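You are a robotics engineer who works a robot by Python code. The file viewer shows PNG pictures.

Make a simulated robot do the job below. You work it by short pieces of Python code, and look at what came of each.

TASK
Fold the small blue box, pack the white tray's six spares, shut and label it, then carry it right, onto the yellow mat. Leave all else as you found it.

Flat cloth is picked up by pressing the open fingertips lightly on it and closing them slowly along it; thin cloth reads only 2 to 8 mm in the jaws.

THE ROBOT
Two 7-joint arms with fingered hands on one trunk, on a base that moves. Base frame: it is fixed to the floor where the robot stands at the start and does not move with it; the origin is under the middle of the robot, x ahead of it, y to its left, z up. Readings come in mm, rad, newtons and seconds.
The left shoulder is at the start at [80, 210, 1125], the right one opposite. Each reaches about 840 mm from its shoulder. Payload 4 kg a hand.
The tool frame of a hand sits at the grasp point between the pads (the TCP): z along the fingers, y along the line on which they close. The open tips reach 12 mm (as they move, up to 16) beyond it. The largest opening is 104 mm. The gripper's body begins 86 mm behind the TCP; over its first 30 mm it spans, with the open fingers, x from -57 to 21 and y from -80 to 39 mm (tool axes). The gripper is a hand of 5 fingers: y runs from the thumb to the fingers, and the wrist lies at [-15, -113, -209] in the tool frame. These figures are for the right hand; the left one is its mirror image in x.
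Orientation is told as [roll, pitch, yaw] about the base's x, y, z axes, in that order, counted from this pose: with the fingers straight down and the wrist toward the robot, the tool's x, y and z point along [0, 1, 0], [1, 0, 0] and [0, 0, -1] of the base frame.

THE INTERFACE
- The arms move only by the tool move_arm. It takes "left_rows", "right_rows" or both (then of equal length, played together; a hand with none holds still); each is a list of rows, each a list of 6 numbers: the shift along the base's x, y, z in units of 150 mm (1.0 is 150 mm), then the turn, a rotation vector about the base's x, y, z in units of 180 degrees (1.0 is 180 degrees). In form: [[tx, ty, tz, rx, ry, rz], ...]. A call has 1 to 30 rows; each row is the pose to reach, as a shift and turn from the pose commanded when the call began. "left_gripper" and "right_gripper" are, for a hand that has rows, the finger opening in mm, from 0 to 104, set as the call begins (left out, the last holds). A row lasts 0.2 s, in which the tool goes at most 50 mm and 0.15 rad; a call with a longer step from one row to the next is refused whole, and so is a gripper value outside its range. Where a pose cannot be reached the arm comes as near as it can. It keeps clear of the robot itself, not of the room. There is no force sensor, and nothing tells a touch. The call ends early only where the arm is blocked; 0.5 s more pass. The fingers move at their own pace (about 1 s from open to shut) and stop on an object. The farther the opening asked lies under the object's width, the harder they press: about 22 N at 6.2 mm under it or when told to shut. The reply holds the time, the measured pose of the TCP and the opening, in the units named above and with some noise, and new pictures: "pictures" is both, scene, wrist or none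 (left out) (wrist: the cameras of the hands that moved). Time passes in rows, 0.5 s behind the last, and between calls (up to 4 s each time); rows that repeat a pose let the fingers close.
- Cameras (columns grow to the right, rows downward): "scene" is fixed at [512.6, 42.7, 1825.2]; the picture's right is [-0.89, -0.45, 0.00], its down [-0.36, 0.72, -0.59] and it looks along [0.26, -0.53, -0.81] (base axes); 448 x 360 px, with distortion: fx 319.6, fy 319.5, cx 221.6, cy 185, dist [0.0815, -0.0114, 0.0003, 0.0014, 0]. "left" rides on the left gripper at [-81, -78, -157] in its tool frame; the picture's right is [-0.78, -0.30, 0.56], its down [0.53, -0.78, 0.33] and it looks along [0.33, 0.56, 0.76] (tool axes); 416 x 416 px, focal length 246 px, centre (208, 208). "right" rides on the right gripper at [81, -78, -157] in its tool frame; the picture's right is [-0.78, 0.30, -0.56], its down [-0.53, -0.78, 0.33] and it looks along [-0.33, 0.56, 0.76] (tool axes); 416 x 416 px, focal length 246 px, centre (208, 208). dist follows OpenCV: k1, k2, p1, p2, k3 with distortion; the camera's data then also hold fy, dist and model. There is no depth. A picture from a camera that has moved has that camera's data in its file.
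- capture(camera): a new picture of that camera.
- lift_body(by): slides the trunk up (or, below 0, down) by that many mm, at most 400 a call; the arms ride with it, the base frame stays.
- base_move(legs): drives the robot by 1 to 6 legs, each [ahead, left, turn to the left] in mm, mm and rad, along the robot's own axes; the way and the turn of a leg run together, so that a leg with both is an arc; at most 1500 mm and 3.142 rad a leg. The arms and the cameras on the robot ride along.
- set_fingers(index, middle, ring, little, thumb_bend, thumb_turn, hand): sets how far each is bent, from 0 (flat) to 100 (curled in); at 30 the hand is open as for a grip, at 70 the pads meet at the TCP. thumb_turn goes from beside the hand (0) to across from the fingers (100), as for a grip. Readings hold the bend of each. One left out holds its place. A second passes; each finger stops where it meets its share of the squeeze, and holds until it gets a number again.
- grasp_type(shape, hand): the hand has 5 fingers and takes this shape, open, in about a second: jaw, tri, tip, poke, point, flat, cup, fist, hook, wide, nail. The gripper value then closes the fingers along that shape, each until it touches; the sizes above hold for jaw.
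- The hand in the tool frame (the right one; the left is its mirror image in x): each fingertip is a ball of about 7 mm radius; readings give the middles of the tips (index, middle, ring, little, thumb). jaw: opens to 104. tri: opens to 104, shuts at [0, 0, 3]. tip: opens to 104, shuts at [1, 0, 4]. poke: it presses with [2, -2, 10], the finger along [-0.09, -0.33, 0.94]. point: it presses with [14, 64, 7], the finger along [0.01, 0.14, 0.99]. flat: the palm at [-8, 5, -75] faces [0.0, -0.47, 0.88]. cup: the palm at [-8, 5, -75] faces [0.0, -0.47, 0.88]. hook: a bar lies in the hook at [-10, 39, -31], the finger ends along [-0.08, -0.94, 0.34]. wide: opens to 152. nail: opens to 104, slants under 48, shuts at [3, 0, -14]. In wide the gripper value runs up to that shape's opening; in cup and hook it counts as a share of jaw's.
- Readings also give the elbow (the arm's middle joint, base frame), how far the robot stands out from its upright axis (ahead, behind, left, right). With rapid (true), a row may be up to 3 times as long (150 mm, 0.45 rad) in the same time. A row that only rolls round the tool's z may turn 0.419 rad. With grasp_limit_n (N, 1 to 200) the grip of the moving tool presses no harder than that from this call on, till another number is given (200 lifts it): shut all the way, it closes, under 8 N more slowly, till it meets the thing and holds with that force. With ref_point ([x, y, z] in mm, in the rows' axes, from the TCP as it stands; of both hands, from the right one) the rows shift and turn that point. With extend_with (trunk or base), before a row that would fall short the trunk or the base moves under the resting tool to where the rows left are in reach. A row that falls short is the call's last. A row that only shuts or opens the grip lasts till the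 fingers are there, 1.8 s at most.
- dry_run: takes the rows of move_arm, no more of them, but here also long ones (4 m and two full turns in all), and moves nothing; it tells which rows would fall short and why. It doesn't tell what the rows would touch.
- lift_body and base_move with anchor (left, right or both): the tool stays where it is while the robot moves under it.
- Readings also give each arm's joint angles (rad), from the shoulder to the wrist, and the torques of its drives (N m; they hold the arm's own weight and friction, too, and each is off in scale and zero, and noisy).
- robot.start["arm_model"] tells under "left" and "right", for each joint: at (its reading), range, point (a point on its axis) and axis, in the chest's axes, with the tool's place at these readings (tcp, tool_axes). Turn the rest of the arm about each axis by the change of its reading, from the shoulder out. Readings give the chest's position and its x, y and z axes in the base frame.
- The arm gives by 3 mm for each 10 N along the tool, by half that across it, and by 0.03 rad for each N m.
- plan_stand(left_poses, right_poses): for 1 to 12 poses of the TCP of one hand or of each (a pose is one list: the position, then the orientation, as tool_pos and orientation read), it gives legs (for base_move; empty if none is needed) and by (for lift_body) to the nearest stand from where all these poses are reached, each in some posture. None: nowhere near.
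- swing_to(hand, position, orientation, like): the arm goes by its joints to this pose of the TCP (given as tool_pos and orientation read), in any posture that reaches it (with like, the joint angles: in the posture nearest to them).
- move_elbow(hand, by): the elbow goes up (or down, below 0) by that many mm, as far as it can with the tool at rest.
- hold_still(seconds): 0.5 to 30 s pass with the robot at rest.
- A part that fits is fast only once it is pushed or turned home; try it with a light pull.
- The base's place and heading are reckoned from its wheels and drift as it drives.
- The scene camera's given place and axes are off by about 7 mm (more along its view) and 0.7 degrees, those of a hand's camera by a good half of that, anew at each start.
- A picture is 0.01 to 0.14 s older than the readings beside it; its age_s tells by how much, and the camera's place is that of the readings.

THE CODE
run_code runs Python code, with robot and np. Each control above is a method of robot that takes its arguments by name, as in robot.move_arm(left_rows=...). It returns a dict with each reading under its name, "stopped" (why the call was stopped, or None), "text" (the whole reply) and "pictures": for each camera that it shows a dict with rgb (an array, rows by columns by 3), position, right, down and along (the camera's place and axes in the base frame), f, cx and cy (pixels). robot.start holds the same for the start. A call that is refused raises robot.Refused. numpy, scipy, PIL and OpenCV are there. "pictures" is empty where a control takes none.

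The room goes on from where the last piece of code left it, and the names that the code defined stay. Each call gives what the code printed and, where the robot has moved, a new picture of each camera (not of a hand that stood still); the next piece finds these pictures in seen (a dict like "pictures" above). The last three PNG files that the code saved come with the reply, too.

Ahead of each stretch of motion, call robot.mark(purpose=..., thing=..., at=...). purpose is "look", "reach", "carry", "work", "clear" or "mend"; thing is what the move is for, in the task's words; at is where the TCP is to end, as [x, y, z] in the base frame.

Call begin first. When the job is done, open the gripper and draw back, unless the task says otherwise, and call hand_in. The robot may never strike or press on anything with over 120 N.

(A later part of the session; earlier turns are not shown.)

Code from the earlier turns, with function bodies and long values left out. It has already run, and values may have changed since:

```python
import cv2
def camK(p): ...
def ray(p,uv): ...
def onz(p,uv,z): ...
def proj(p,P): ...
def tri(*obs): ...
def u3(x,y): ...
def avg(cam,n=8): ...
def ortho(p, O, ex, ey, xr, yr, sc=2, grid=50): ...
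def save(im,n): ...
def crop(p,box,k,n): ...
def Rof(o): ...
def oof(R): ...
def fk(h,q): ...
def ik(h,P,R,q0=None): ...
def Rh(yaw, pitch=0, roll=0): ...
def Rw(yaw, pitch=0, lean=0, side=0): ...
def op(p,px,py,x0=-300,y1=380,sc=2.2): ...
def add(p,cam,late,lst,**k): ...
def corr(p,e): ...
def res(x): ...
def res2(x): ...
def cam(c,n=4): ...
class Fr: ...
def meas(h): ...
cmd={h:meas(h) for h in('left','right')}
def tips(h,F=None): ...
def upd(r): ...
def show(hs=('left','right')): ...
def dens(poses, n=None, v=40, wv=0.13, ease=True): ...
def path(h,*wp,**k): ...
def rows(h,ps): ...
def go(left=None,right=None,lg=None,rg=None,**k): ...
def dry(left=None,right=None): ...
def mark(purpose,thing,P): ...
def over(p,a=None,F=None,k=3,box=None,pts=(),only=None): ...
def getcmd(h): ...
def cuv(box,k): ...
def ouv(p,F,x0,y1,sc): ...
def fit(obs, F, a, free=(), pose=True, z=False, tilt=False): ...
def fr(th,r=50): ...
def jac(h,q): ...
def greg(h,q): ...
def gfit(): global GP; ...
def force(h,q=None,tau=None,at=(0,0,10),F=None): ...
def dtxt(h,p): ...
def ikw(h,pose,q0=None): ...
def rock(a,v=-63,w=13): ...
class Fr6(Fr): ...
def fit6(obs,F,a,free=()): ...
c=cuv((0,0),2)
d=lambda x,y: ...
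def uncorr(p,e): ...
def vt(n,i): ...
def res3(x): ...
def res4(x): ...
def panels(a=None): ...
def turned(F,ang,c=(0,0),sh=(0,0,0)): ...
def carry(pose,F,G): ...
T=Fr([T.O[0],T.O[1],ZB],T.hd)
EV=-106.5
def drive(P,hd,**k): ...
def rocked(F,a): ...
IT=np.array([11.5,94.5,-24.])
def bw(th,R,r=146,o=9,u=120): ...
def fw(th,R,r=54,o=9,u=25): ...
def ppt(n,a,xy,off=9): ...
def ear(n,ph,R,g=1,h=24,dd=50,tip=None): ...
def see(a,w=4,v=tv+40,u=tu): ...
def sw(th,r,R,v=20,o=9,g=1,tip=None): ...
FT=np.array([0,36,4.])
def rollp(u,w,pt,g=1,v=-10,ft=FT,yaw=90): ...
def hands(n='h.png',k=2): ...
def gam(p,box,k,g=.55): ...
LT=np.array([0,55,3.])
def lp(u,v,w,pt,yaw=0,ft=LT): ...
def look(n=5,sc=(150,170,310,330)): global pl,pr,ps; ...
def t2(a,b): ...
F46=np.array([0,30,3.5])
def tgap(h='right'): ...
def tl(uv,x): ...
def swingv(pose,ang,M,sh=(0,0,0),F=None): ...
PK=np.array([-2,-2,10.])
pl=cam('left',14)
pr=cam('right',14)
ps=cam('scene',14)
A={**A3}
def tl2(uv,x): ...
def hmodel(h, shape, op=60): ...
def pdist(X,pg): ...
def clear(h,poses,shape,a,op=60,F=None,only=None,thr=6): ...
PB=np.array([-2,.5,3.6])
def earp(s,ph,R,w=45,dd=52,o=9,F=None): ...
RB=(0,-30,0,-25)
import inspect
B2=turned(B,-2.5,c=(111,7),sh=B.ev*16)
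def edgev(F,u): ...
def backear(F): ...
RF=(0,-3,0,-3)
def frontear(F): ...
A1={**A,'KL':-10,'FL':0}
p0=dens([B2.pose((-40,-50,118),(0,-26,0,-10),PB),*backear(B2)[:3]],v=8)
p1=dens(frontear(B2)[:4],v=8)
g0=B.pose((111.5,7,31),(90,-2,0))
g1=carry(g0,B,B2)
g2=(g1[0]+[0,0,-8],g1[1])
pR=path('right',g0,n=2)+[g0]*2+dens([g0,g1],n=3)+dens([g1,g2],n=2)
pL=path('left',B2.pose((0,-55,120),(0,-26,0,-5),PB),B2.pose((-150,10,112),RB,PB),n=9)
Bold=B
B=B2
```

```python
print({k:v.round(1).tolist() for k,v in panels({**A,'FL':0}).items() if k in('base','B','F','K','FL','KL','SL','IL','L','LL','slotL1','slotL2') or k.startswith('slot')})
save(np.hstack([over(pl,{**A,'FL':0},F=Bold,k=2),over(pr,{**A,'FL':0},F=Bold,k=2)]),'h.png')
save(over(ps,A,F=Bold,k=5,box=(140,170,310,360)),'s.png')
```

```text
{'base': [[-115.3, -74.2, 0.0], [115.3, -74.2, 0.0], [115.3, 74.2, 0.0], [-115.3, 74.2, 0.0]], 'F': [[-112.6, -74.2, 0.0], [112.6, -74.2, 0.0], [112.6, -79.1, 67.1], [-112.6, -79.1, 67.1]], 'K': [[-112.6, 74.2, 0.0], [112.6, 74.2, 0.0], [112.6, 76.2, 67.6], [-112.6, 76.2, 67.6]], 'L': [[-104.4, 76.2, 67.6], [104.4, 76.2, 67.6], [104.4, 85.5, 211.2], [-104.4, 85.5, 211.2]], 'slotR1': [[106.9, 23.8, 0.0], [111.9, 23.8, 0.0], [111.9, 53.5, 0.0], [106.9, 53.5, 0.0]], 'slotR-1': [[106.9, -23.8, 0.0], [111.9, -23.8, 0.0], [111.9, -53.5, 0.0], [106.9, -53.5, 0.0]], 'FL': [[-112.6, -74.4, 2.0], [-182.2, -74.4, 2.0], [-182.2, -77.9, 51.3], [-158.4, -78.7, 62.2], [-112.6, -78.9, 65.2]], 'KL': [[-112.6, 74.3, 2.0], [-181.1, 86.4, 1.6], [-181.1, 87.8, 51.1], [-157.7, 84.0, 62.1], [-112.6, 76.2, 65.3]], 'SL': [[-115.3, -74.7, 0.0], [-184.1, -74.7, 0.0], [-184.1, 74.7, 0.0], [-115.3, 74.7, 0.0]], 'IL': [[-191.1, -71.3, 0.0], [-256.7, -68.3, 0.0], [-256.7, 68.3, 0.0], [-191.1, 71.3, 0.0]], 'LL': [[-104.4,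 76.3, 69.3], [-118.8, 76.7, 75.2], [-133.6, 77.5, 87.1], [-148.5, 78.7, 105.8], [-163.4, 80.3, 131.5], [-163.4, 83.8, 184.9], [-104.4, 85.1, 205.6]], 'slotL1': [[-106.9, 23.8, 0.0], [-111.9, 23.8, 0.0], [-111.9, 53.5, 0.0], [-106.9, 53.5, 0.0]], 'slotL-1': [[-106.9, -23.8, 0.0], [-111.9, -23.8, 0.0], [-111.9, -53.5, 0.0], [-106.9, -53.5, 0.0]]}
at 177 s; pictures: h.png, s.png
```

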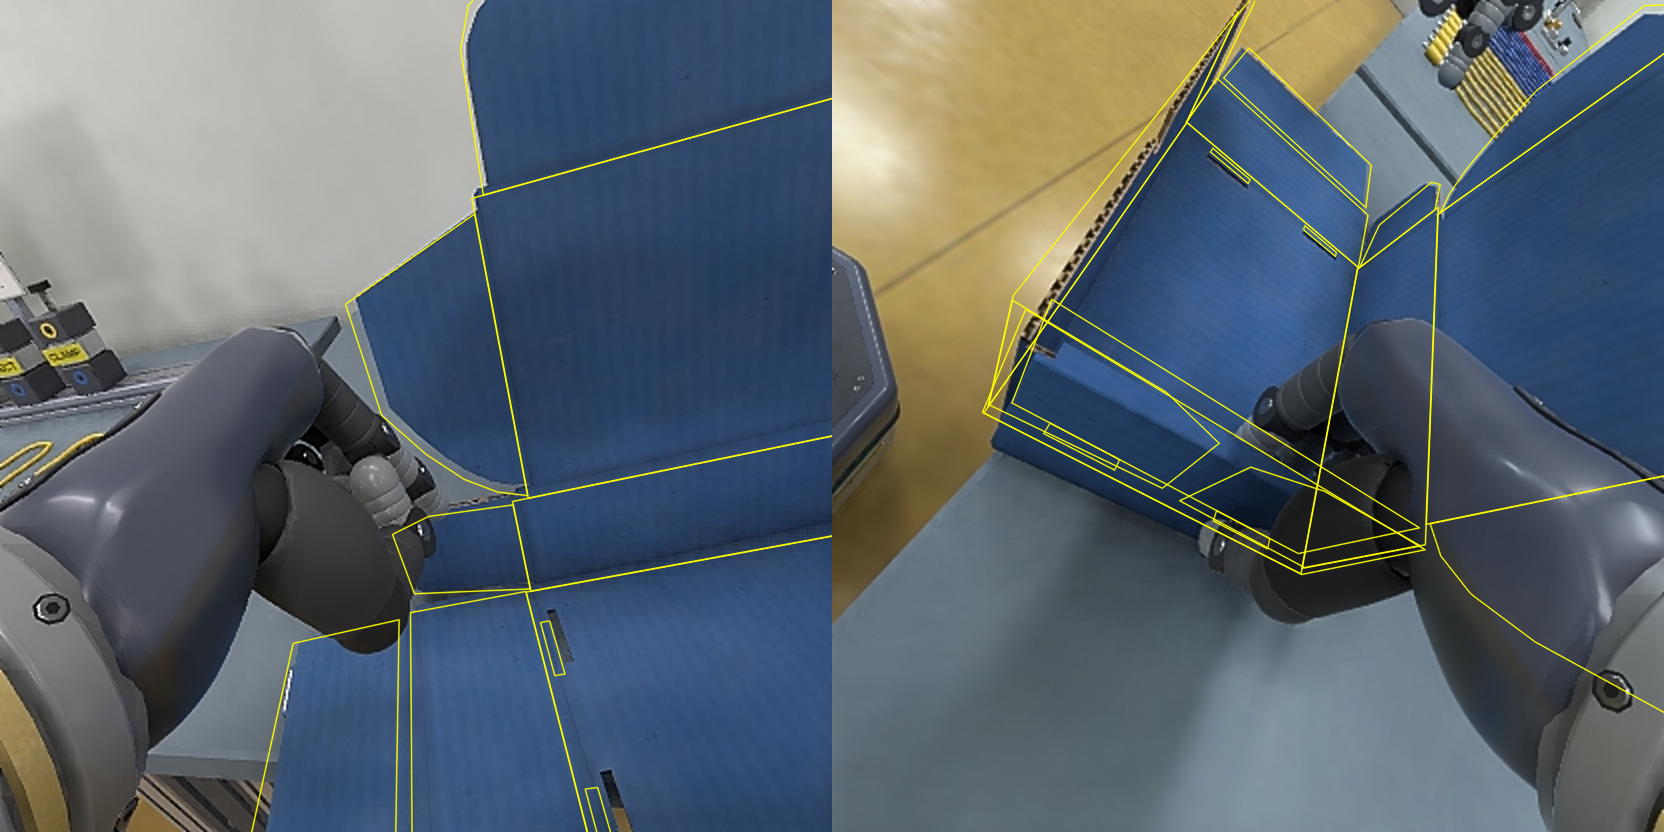

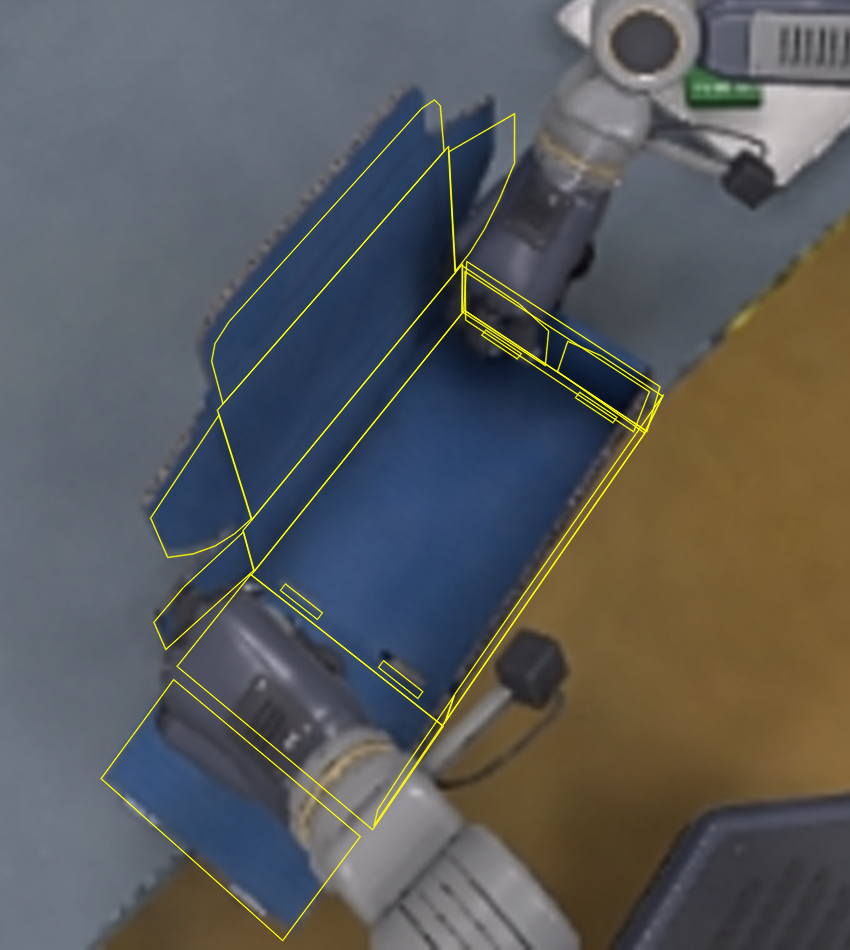

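```python
cs=cuv((140,170,310,360),5)
obs=[(pl,'slotL1','c',c(560,635)),(pl,'L',3,c(476,190)),(pl,'IL',2,c(299,640)),(pl,'base',3,c(535,584)),(pl,'slotL-1',(0,1),c(605,771)),
(pr,'slotL1','c',d(1319,242)),(pr,'slotL-1','c',d(1228,171)),(pr,'base',1,d(995,443)),(pr,'F',2,d(1026,338)),(pr,'KL',2,d(1425,185)),
(ps,'IL',2,cs(110,777)),(ps,'IL',1,cs(293,927))]
Bn,An=fit(obs,Bold,{**A,'FL':0},free=('F','K','L','KL'))
save(np.hstack([over(pl,An,F=Bn,k=2),over(pr,An,F=Bn,k=2)]),'h.png')
print([round(edgev(Bn,u),1) for u in(111,0,-108,-172,-235)]);print(tips('right',Bn).round(1))
```

```text
shift [6.6 5.8 0.  1.4] T [ 29.3 -58.9   0. ] 11.0 {'F': 85.5, 'K': 81.6, 'L': 1.3, 'KL': -2.1} res [ 0.6  2.   0.2  1.5  0.7  1.1 -1.1  1.   1.7  1.4  3.2  1.6  2.  -0.2  0.3  0.4 -0.7  1.6 -1.1 -0.5 -1.2 -0.1 -0.1]
[np.float64(-70.0), np.float64(-48.5), np.float64(-27.6), np.float64(-15.2), np.float64(-3.0)]
[[100.4   6.3  23.6]
 [100.3  26.5  23.4]
 [ 98.7  42.8  27.6]
 [100.   56.9  39.4]
 [119.7  13.7  24.4]]
at 177 s; pictures: h.png
```

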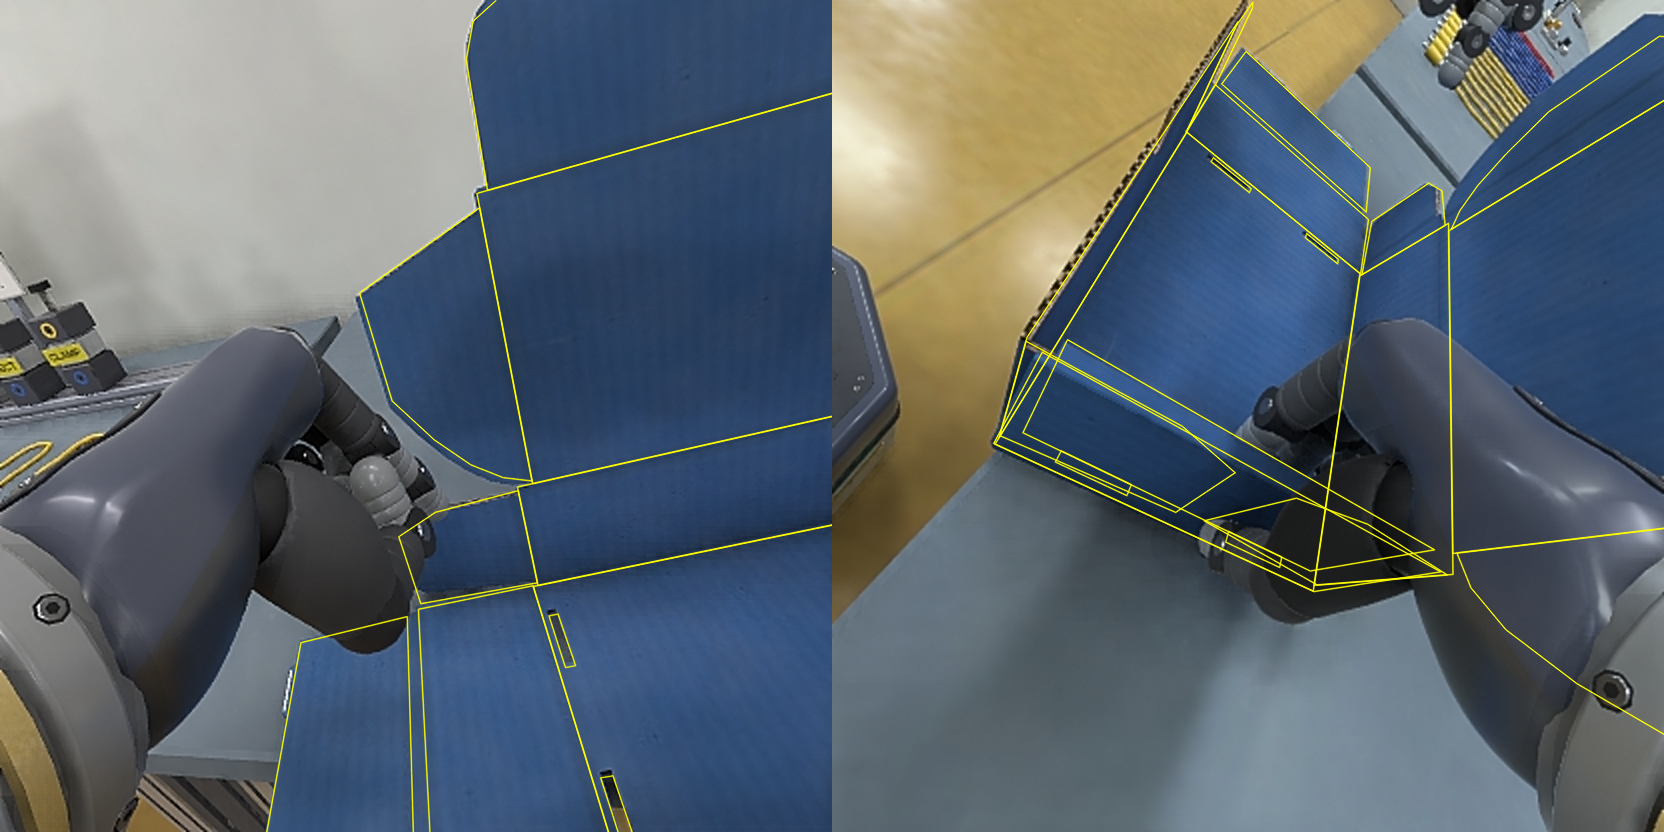

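```python
B=Bn;A=An
B3=turned(B,-4.2,c=(111,15),sh=B.ev*8)
g0=(cmd['right'][0]+[0,0,6.5],cmd['right'][1]);g1=carry(g0,B,B3);g2=(g1[0]+[0,0,-11],g1[1])
pR=[g0]+dens([g0,g1],n=3)+[g1]+dens([g1,g2],n=1)
print(dtxt('right',pR))
mark('mend','small blue box',g2[0])
go(right=pR)
B=B3
show(['right']);print(force('right'))
look(4)
save(np.hstack([over(pl,A,k=2),over(pr,A,k=2)]),'h.png')
save(over(ps,A,k=5,box=(140,170,310,360)),'s.png')
```

```text
every row is in reach
t 178.9 stopped None
right tcp [106.4  15.1  27.4] err [1.1 0.5 8.9] rot [0.1 0.1 0. ] gap 3.5 bend [70.0, 70.0, 70.0, 70.0, 65.0, 100.0]
  tips [[100.1, 6.6, 24.7], [99.3, 27.0, 23.6], [98.6, 43.7, 28.7], [100.5, 57.7, 40.6], [118.7, 13.4, 25.6]]
  q [0.74, 1.107, -1.511, 1.304, 1.696, -1.124, -1.073] tau [-1.11, 8.08, -1.52, -0.74, -1.08, -0.04, 0.01]
[ -1.1   1.3 -18. ]
at 179 s; pictures: scene, right, h.png, s.png
```

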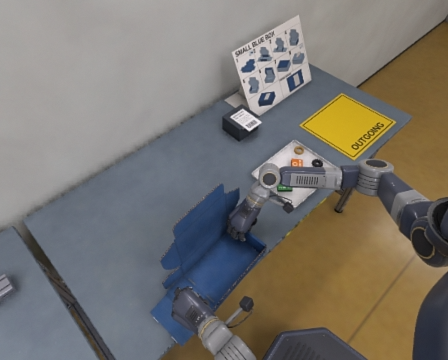

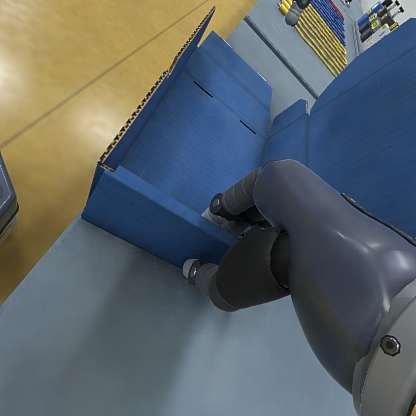

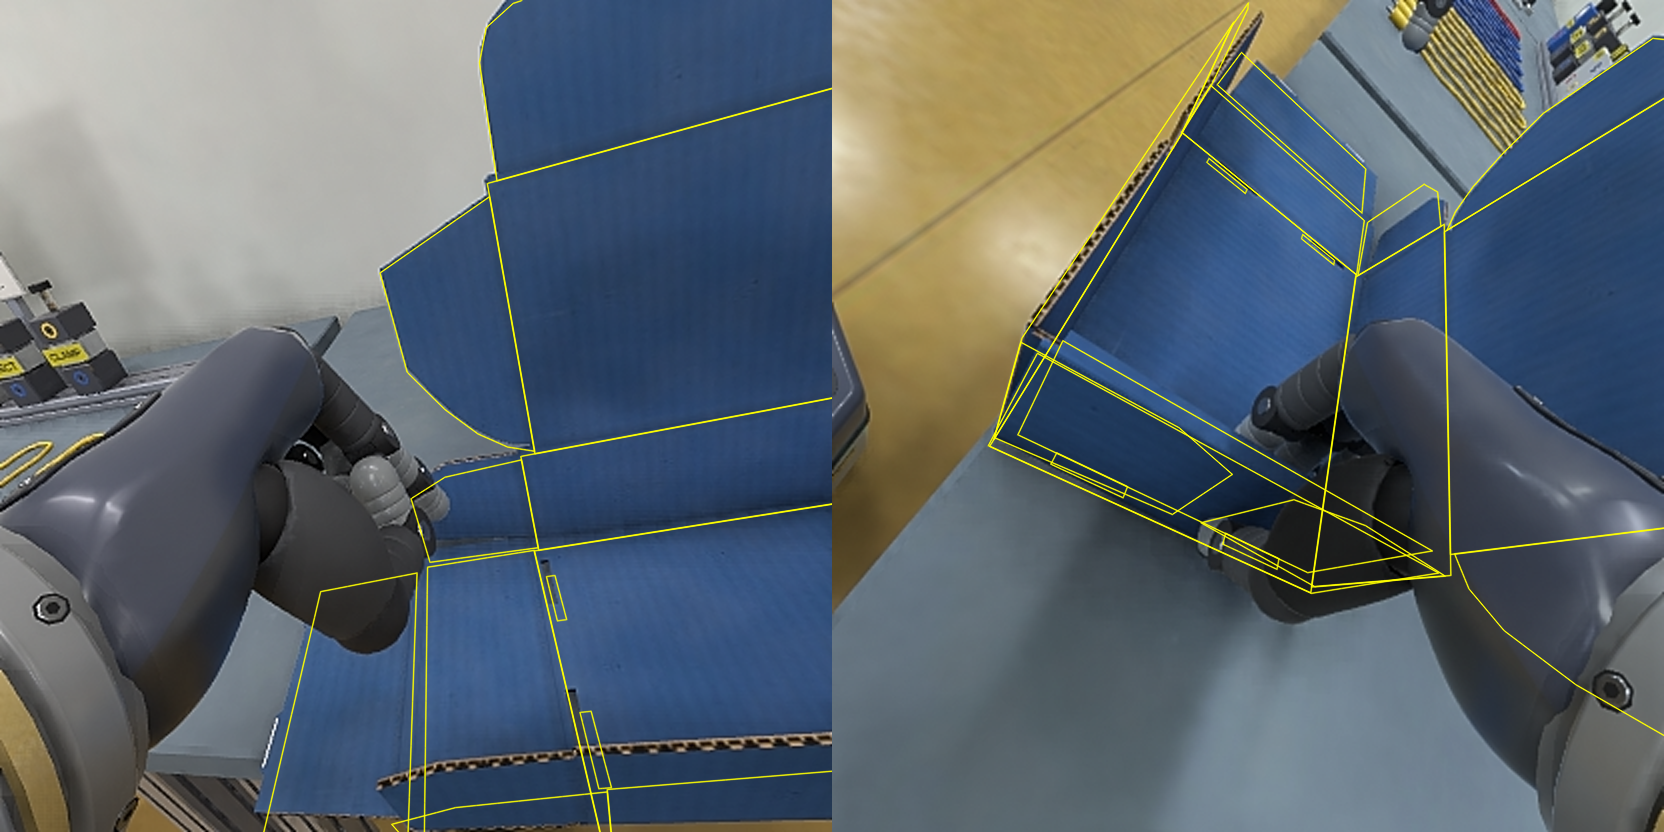

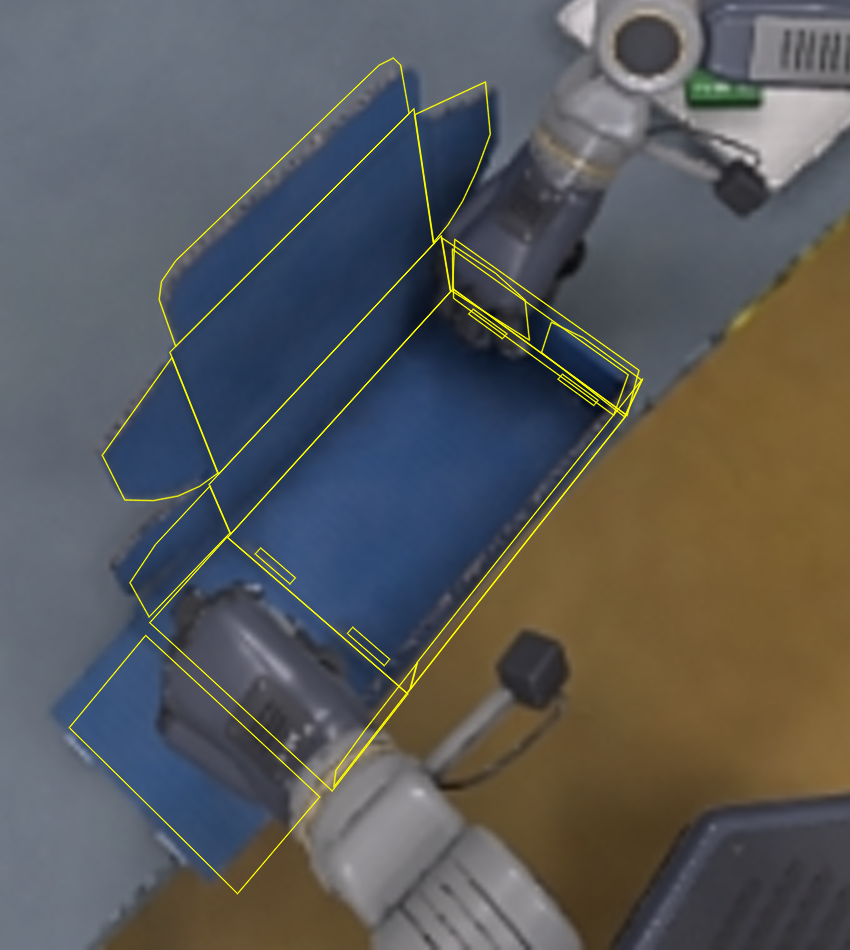

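```python
obs=[(pl,'slotL1',(0,1),c(552,607)),(pl,'slotL1',(2,3),c(546,561)),(pl,'L',3,c(487,176)),(pl,'IL',1,c(256,811)),(pl,'slotL-1',(0,1),c(571,689)),(pl,'FL',2,c(379,783)),(pl,'F',3,c(578,751)),(pl,'F',(2,3),c(820,739)),(pl,'KL',(3,4),c(480,458)),
(pr,'slotL1','c',d(1327,251)),(pr,'slotL-1','c',d(1238,180)),(pr,'base',1,d(999,437)),(pr,'F',2,d(1031,327)),(pr,'KL',2,d(1430,199)),(pr,'FL',2,d(1261,15)),
(ps,'IL',2,cs(52,712)),(ps,'IL',1,cs(213,882)),(ps,'KL',2,cs(113,567))]
Bn,An=fit(obs,B,A,free=('F','K','L','KL','FL'))
save(np.hstack([over(pl,An,F=Bn,k=2),over(pr,An,F=Bn,k=2)]),'h.png')
save(over(ps,An,F=Bn,k=5,box=(140,170,310,360)),'s.png')
print([round(edgev(Bn,u),1) for u in(111,0,-108,-172,-235,-256)]);print(tips('right',Bn).round(1))
```

```text
shift [-2.1  5.2  0.  -2.3] T [ 22.8 -38.3   0. ] 4.4 {'F': 85.7, 'K': 81.6, 'L': 0.7, 'KL': -2.2, 'FL': -1.3} res [-0.7 -0.9  1.2  1.8  1.1  1.5  0.8  0.3  1.4  0.7  0.8  0.5  0.2  0.6  3.1  1.2  1.3 -0.4 -1.3  2.  -1.4  2.5 -1.5  1.2  2.6 -0.  -0.7 -0.4 -0.3  0.7 -0. ]
[np.float64(-77.0), np.float64(-68.4), np.float64(-60.0), np.float64(-55.1), np.float64(-50.2), np.float64(-48.6)]
[[102.    5.6  24.7]
 [100.4  25.9  23.6]
 [ 99.   42.7  28.7]
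 [100.4  56.6  40.6]
 [120.4  13.2  25.6]]
at 179 s; pictures: h.png, s.png
```

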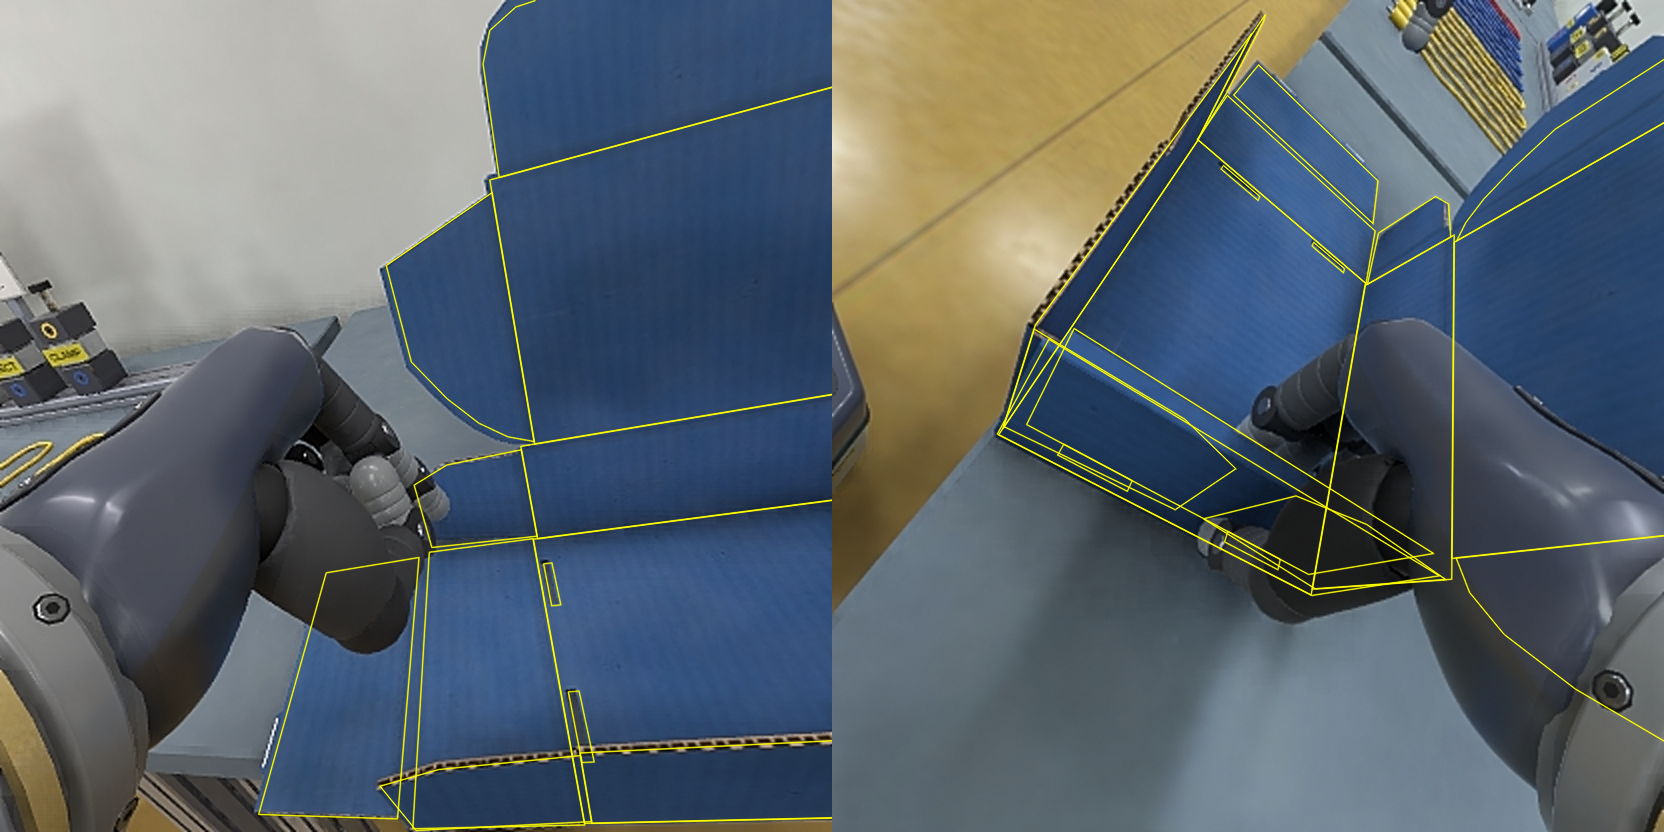

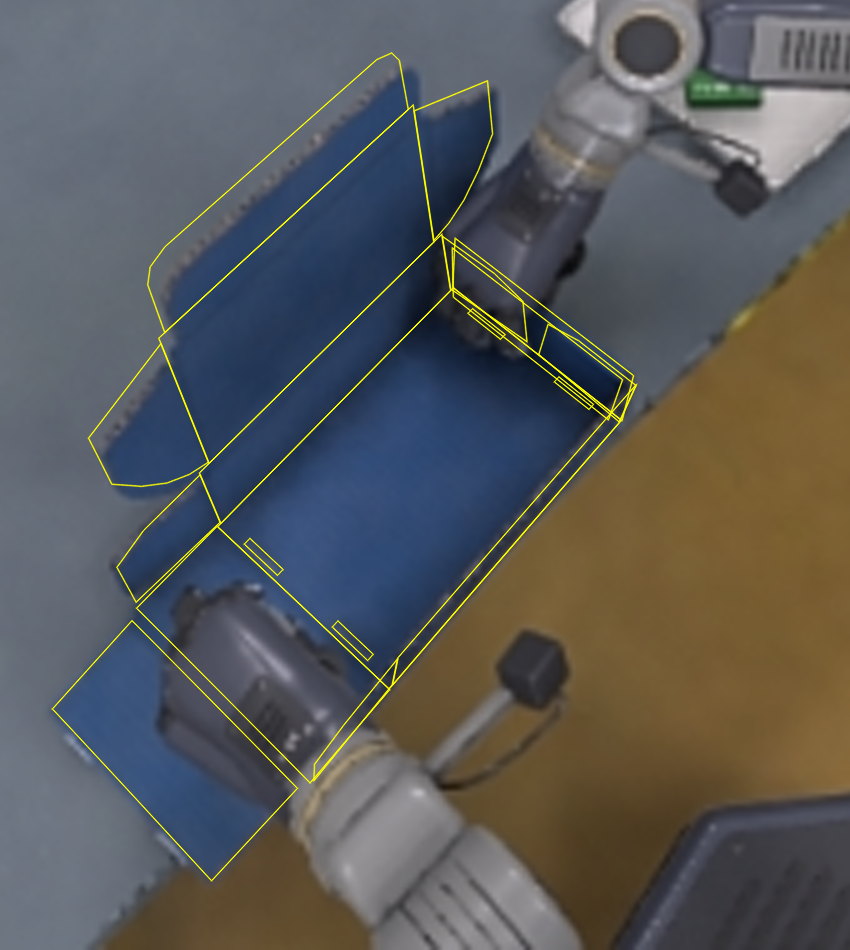

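```python
B=Bn;A={**An,'K':84,'KL':-5}
def backear(F): return [F.pose((-174,50,98),RB,PB),F.pose((-178,102,78),RB,PB),earp(1,-10,RB,o=25,dd=56,F=F),earp(1,30,RB,F=F,o=12),earp(1,60,(0,-25,0,-18),F=F),earp(1,90,(0,-18,0,-10),F=F,dd=50),earp(1,115,(0,-10,0,-5),F=F,dd=50),earp(1,131,(0,-6,0,-3),F=F,dd=50)]
def frontear(F): return [earp(1,127,(0,-6,0,-3),w=84,F=F,dd=50),F.pose((-150,-70,88),RF,PB),earp(-1,0,RF,o=27,dd=54,w=72,F=F),earp(-1,0,RF,o=21,w=49,F=F)]+[earp(-1,a,RF,w=49,F=F,dd=50) for a in(30,60,90,115,131)]
pL=path('left',*backear(B),*frontear(B))
print(len(pL),dtxt('left',pL))
print(clear('left',dens([cmd['left'],*backear(B),*frontear(B)],v=8),'poke',A,only=['F','K','L','LL','LF'],thr=15))
print(clear('left',dens([cmd['left'],*backear(B)[:3]],v=8),'poke',A,thr=12))
print(clear('left',dens(frontear(B)[:4],v=8),'poke',{**A,'KL':72},thr=12))
for a,p in zip((30,60,90,115,131),backear(B)[3:]):
    print(a,[(k,clear('left',[p],'poke',{**A,'KL':k},only=['KL'],thr=4)[:2]) for k in(a,a+6)])
for a,p in zip((30,60,90,115,131),frontear(B)[4:]):
    print(a,[(k,clear('left',[p],'poke',{**A,'FL':k},only=['FL'],thr=4)[:2]) for k in(a,a+6)])
```

```text
19 every row is in reach
[]
[(('KL', 'tip_'), (3.2, 18)), (('KL', 'idip'), (8.4, 18))]
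[(('FL', 'idip'), (4.2, 22)), (('FL', 'itip'), (np.float64(7.1), 22))]
30 [(30, [(('KL', 'idip'), (-4.9, 0)), (('KL', 'itip'), (np.float64(-0.8), 0))]), (36, [(('KL', 'idip'), (1.5, 0))])]
60 [(60, [(('KL', 'idip'), (np.float64(-2.4), 0)), (('KL', 'itip'), (np.float64(-1.8), 0))]), (66, [])]
90 [(90, [(('KL', 'itip'), (np.float64(0.8), 0)), (('KL', 'idip'), (np.float64(1.4), 0))]), (96, [])]
115 [(115, [(('KL', 'itip'), (np.float64(3.0), 0)), (('KL', 'idip'), (np.float64(3.0), 0))]), (121, [])]
131 [(131, [(('KL', 'idip'), (np.float64(3.5), 0))]), (137, [])]
30 [(30, [(('FL', 'idip'), (-5.3, 0)), (('FL', 'itip'), (np.float64(-3.0), 0))]), (36, [(('FL', 'idip'), (-0.6, 0)), (('FL', 'itip'), (np.float64(2.4), 0))])]
60 [(60, [(('FL', 'idip'), (-3.4, 0)), (('FL', 'itip'), (np.float64(-1.3), 0))]), (66, [(('FL', 'idip'), (2.1, 0))])]
90 [(90, [(('FL', 'idip'), (-0.1, 0)), (('FL', 'itip'), (np.float64(0.8), 0))]), (96, [])]
115 [(115, [(('FL', 'itip'), (np.float64(2.7), 0)), (('FL', 'idip'), (2.8, 0))]), (121, [(('FL', 'tip_'), (3.2, 0))])]
131 [(131, [(('FL', 'itip'), (np.float64(3.7), 0))]), (137, [(('FL', 'tip_'), (3.8, 0))])]
at 179 s; pictures: scene
```

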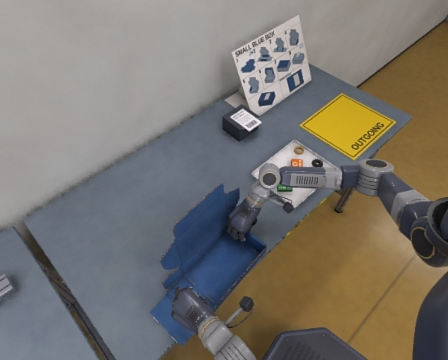

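```python
be=backear(B);be[-1]=earp(1,138,(0,-6,0,-3),dd=50)
be[1]=B.pose((-178,105,80),RB,PB);be[2]=earp(1,-10,RB,o=27,dd=56,w=47)
p1=path('left',*be[:3],v=[40,35,20])
mark('reach','back left ear of the box',p1[-1][0])
p2=dens(be[2:],v=20)+[be[-1]]
fe=frontear(B);fe[0]=earp(1,130,(0,-6,0,-3),w=86,dd=50)
p3=dens([be[-1]]+fe[:2],v=[25,40])
print(len(p1),len(p2),len(p3),dtxt('left',p1+p2+p3))
go(left=p1)
mark('work','back left ear of the box',p2[-1][0])
go(left=p2+p3)
show(['left']);print(force('right'))
look(4)
save(np.hstack([over(pl,{**A,'KL':72},k=2),over(pr,{**A,'KL':72},k=2)]),'h.png')
save(over(ps,{**A,'KL':72},k=5,box=(140,170,310,360)),'s.png')
```

```text
5 9 6 every row is in reach
t 183.7 stopped None
left tcp [-152.5  -71.2   93.9] err [-0.3 -0.5  2.4] rot [ 0.7 -0.1  0.3] gap 0.1 bend [71.0, 93.0, 95.0, 96.0, 100.0, 100.0]
  tips [[-149.2, -70.9, 91.5], [-162.5, -77.6, 140.5], [-180.0, -81.0, 147.3], [-192.7, -82.4, 153.2], [-147.7, -76.1, 134.6]]
  q [-1.035, 0.265, 1.031, 2.162, -0.12, -1.6, -0.152] tau [-0.19, 3.78, -1.4, 4.43, 0.28, 1.03, -0.04]
[ -2.3   4.3 -18.9]
at 184 s; pictures: scene, left, h.png, s.png
```

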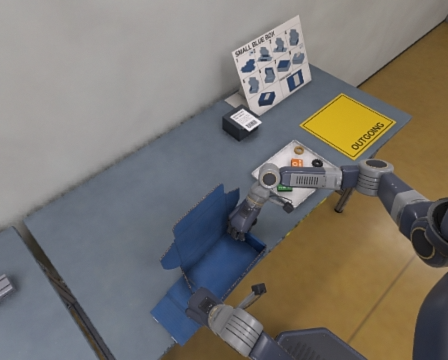

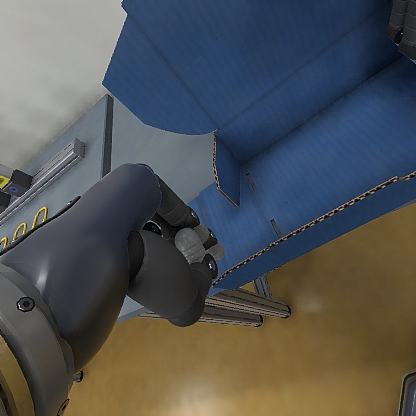

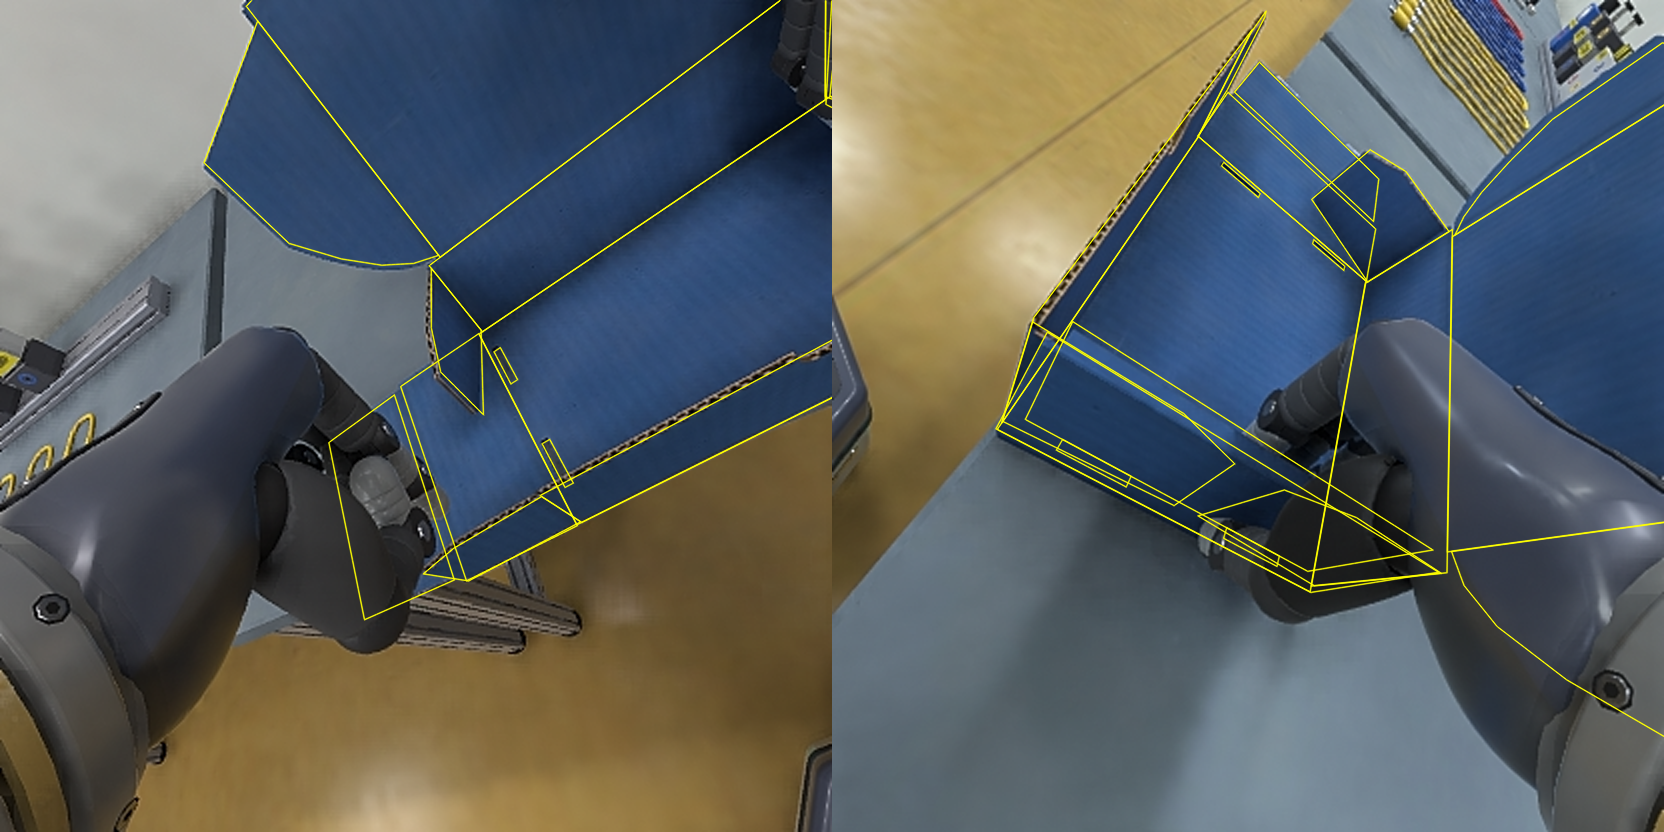

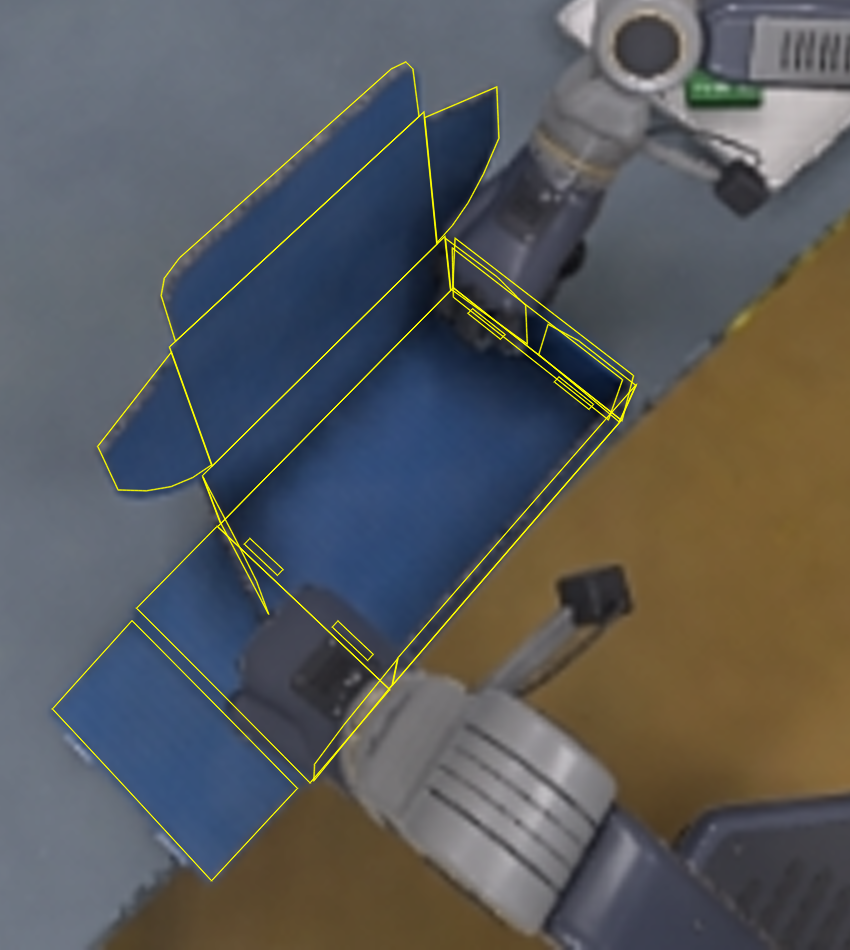

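```python
A['KL']=71
RF=(0,-5,0,-3)
fe=frontear(B);fe[-1]=earp(-1,138,RF,w=49,dd=50)
p1=path('left',*fe[2:4],v=[30,20])
p2=dens(fe[3:],v=20)+[fe[-1]]
RP=(0,-22,0,-10)
w3=[fe[-1],earp(-1,130,RF,w=88,dd=50),B.pose((-170,-20,92),(0,-15,0,-6),PK),B.pose((-236,-12,30),RP,PK),B.pose((-238,-12,5),RP,PK),B.pose((-238,-12,-7),RP,PK)]
p3=dens(w3,v=[25,45,45,25,12])
print(len(p1),len(p2),len(p3),dtxt('left',p1+p2+p3))
print(clear('left',dens(w3[1:-1],v=8),'poke',{**A,'FL':72},thr=12))
mark('reach','front left ear of the box',p1[-1][0]);go(left=p1)
mark('work','front left ear of the box',p2[-1][0]);go(left=p2+p3[:2])
mark('reach','flat left side panel, to hold the box',p3[-1][0]);go(left=p3[2:])
show(['left']);print(force('left'),force('right'))
look(4);A['FL']=71
save(np.hstack([over(pl,A,k=2),over(pr,A,k=2)]),'h.png')
save(over(ps,A,k=5,box=(140,170,310,360)),'s.png')
```

```text
3 8 8 every row is in reach
[(('IL', 'itip'), (np.float64(3.6), 25))]
t 188.9 stopped None
left tcp [-244.1  -15.3   10.5] err [-2.4 -1.4  8. ] rot [ 0.4 -0.4  1. ] gap 0.1 bend [71.0, 93.0, 95.0, 96.0, 100.0, 100.0]
  tips [[-241.9, -14.3, 7.3], [-258.8, -37.1, 50.7], [-276.6, -43.0, 53.8], [-289.8, -46.6, 57.2], [-243.5, -33.4, 47.6]]
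  q [-0.962, -0.218, 1.127, 1.831, 0.546, -0.737, -0.206] tau [0.17, -2.36, -0.82, 0.6, -0.46, -1.0, -0.17]
[  0.2  -2.9 -10.7] [ -0.8   1.1 -15.6]
at 189 s; pictures: scene, left, h.png, s.png
```

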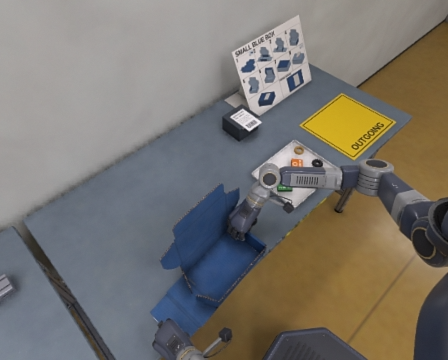

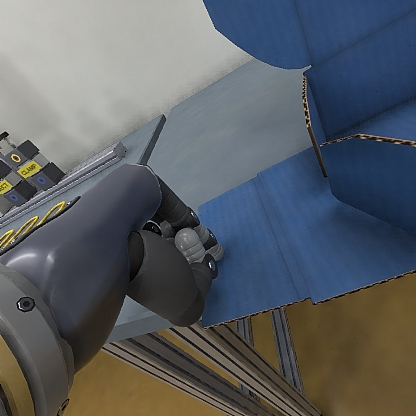

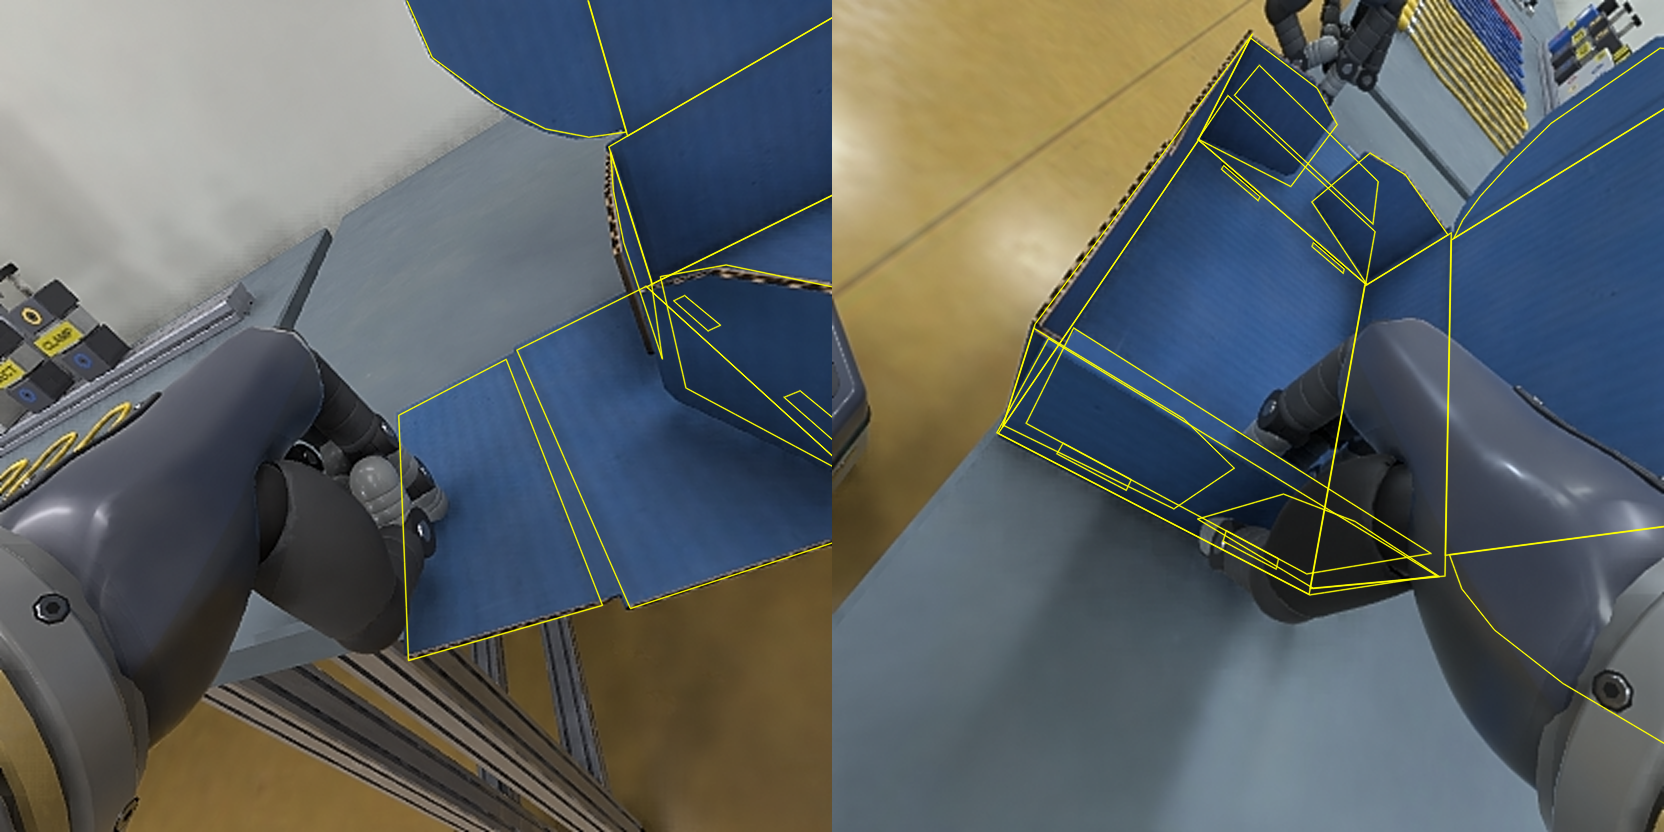

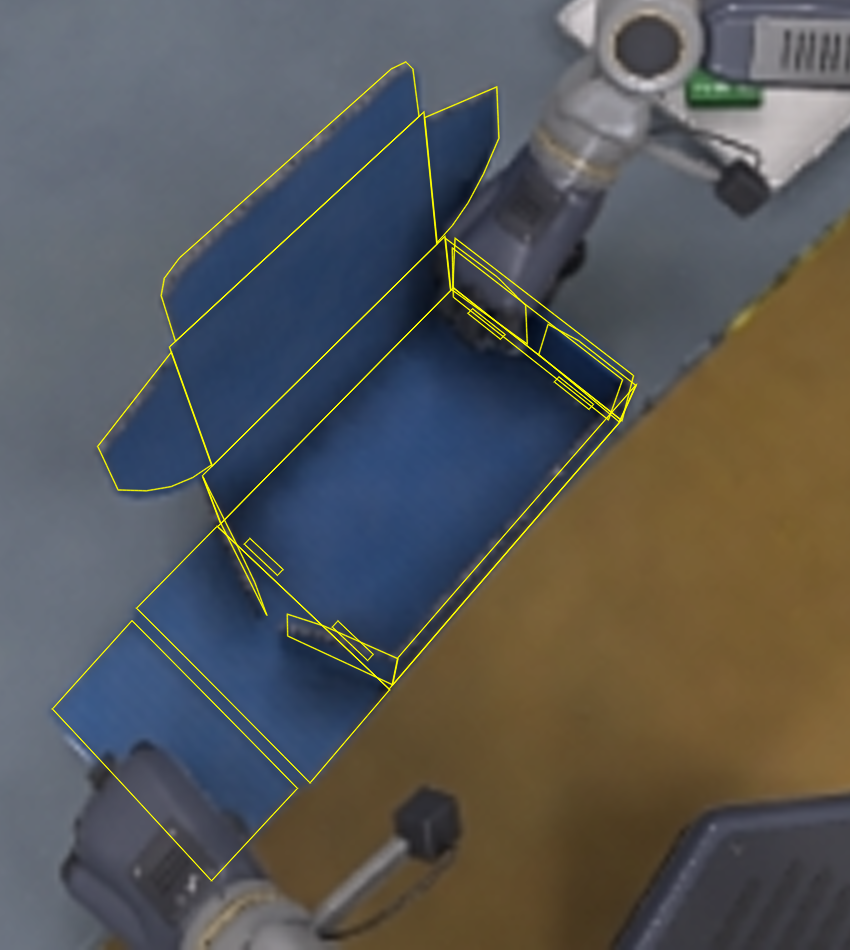

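```python
A['KL']=69;A['FL']=66
RR=(90,0,0);v0=-13
wC=[B.pose((108,13,30),(87,-2,0)),B.pose((106,8,70),(88,-1,0)),B.pose((80,-2,96),RR),B.pose((-70,v0,98),RR),B.pose((-98,v0,80),RR),B.pose((-100,v0,34),RR),B.pose((-75,v0,26),RR),B.pose((-40,v0,22),RR),B.pose((-38,v0,2),RR)]
pC=path('right',*wC,v=[8,30,40,45,35,30,22,22,12])
print(len(pC),dtxt('right',pC))
print(clear('right',dens(wC[:6],v=8),'jaw',A,op=104,thr=10))
print(clear('right',wC[-2:],'jaw',{**A,'KL':110,'FL':110,'SL':88},op=104,thr=10))
```

```text
15 every row is in reach
[(('FL', 'itip'), (10.0, 35))]
[(('base', 'ttip'), (np.float64(-7.7), 1)), (('KL', 'ltip'), (np.float64(-7.2), 1)), (('base', 'itip'), (np.float64(-6.7), 1)), (('base', 'mtip'), (np.float64(-6.7), 1)), (('base', 'rtip'), (np.float64(-5.7), 1)), (('KL', 'ldip'), (np.float64(-4.9), 1)), (('KL', 'lpip'), (np.float64(-3.3), 1)), (('FL', 'idip'), (np.float64(-1.8), 1)), (('FL', 'itip'), (np.float64(-1.6), 0)), (('FL', 'ipip'), (np.float64(-0.3), 1)), (('KL', 'rdip'), (np.float64(-0.1), 1)), (('KL', 'rtip'), (-0.0, 1)), (('KL', 'rpip'), (np.float64(1.7), 1)), (('base', 'idip'), (np.float64(1.8), 1)), (('base', 'mdip'), (np.float64(1.8), 1)), (('SL', 'ipip'), (np.float64(3.2), 0)), (('SL', 'mpip'), (np.float64(3.2), 0)), (('SL', 'rpip'), (np.float64(3.3), 0)), (('SL', 'lpip'), (3.6, 0)), (('FL', 'mdip'), (4.4, 1)), (('FL', 'mtip'), (4.8, 0)), (('IL', 'lpip'), (4.8, 0)), (('SL', 'idip'), (np.float64(5.1), 0)), (('SL', 'mdip'), (np.float64(5.1), 0)), (('SL', 'rdip'), (np.float64(5.3), 0)), (('SL', 'ldip'), (np.float64(5.7), 0)), (('base', 'rdip'), (np.float64(5.8), 1)), (('FL', 'mpip'), (6.1, 1)), (('base', 'tip_'), (np.float64(6.3), 1)), (('KL', 'mdip'), (7.0, 1)), (('base', 'ltip'), (np.float64(7.3), 1)), (('KL', 'mtip'), (7.9, 0)), (('SL', 'itip'),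 (np.float64(8.8), 0)), (('SL', 'mtip'), (np.float64(8.8), 0)), (('SL', 'rtip'), (np.float64(8.9), 0)), (('SL', 'ltip'), (np.float64(9.4), 0)), (('KL', 'mpip'), (9.4, 1)), (('IL', 'rpip'), (10.0, 0))]
at 189 s; pictures: scene
```

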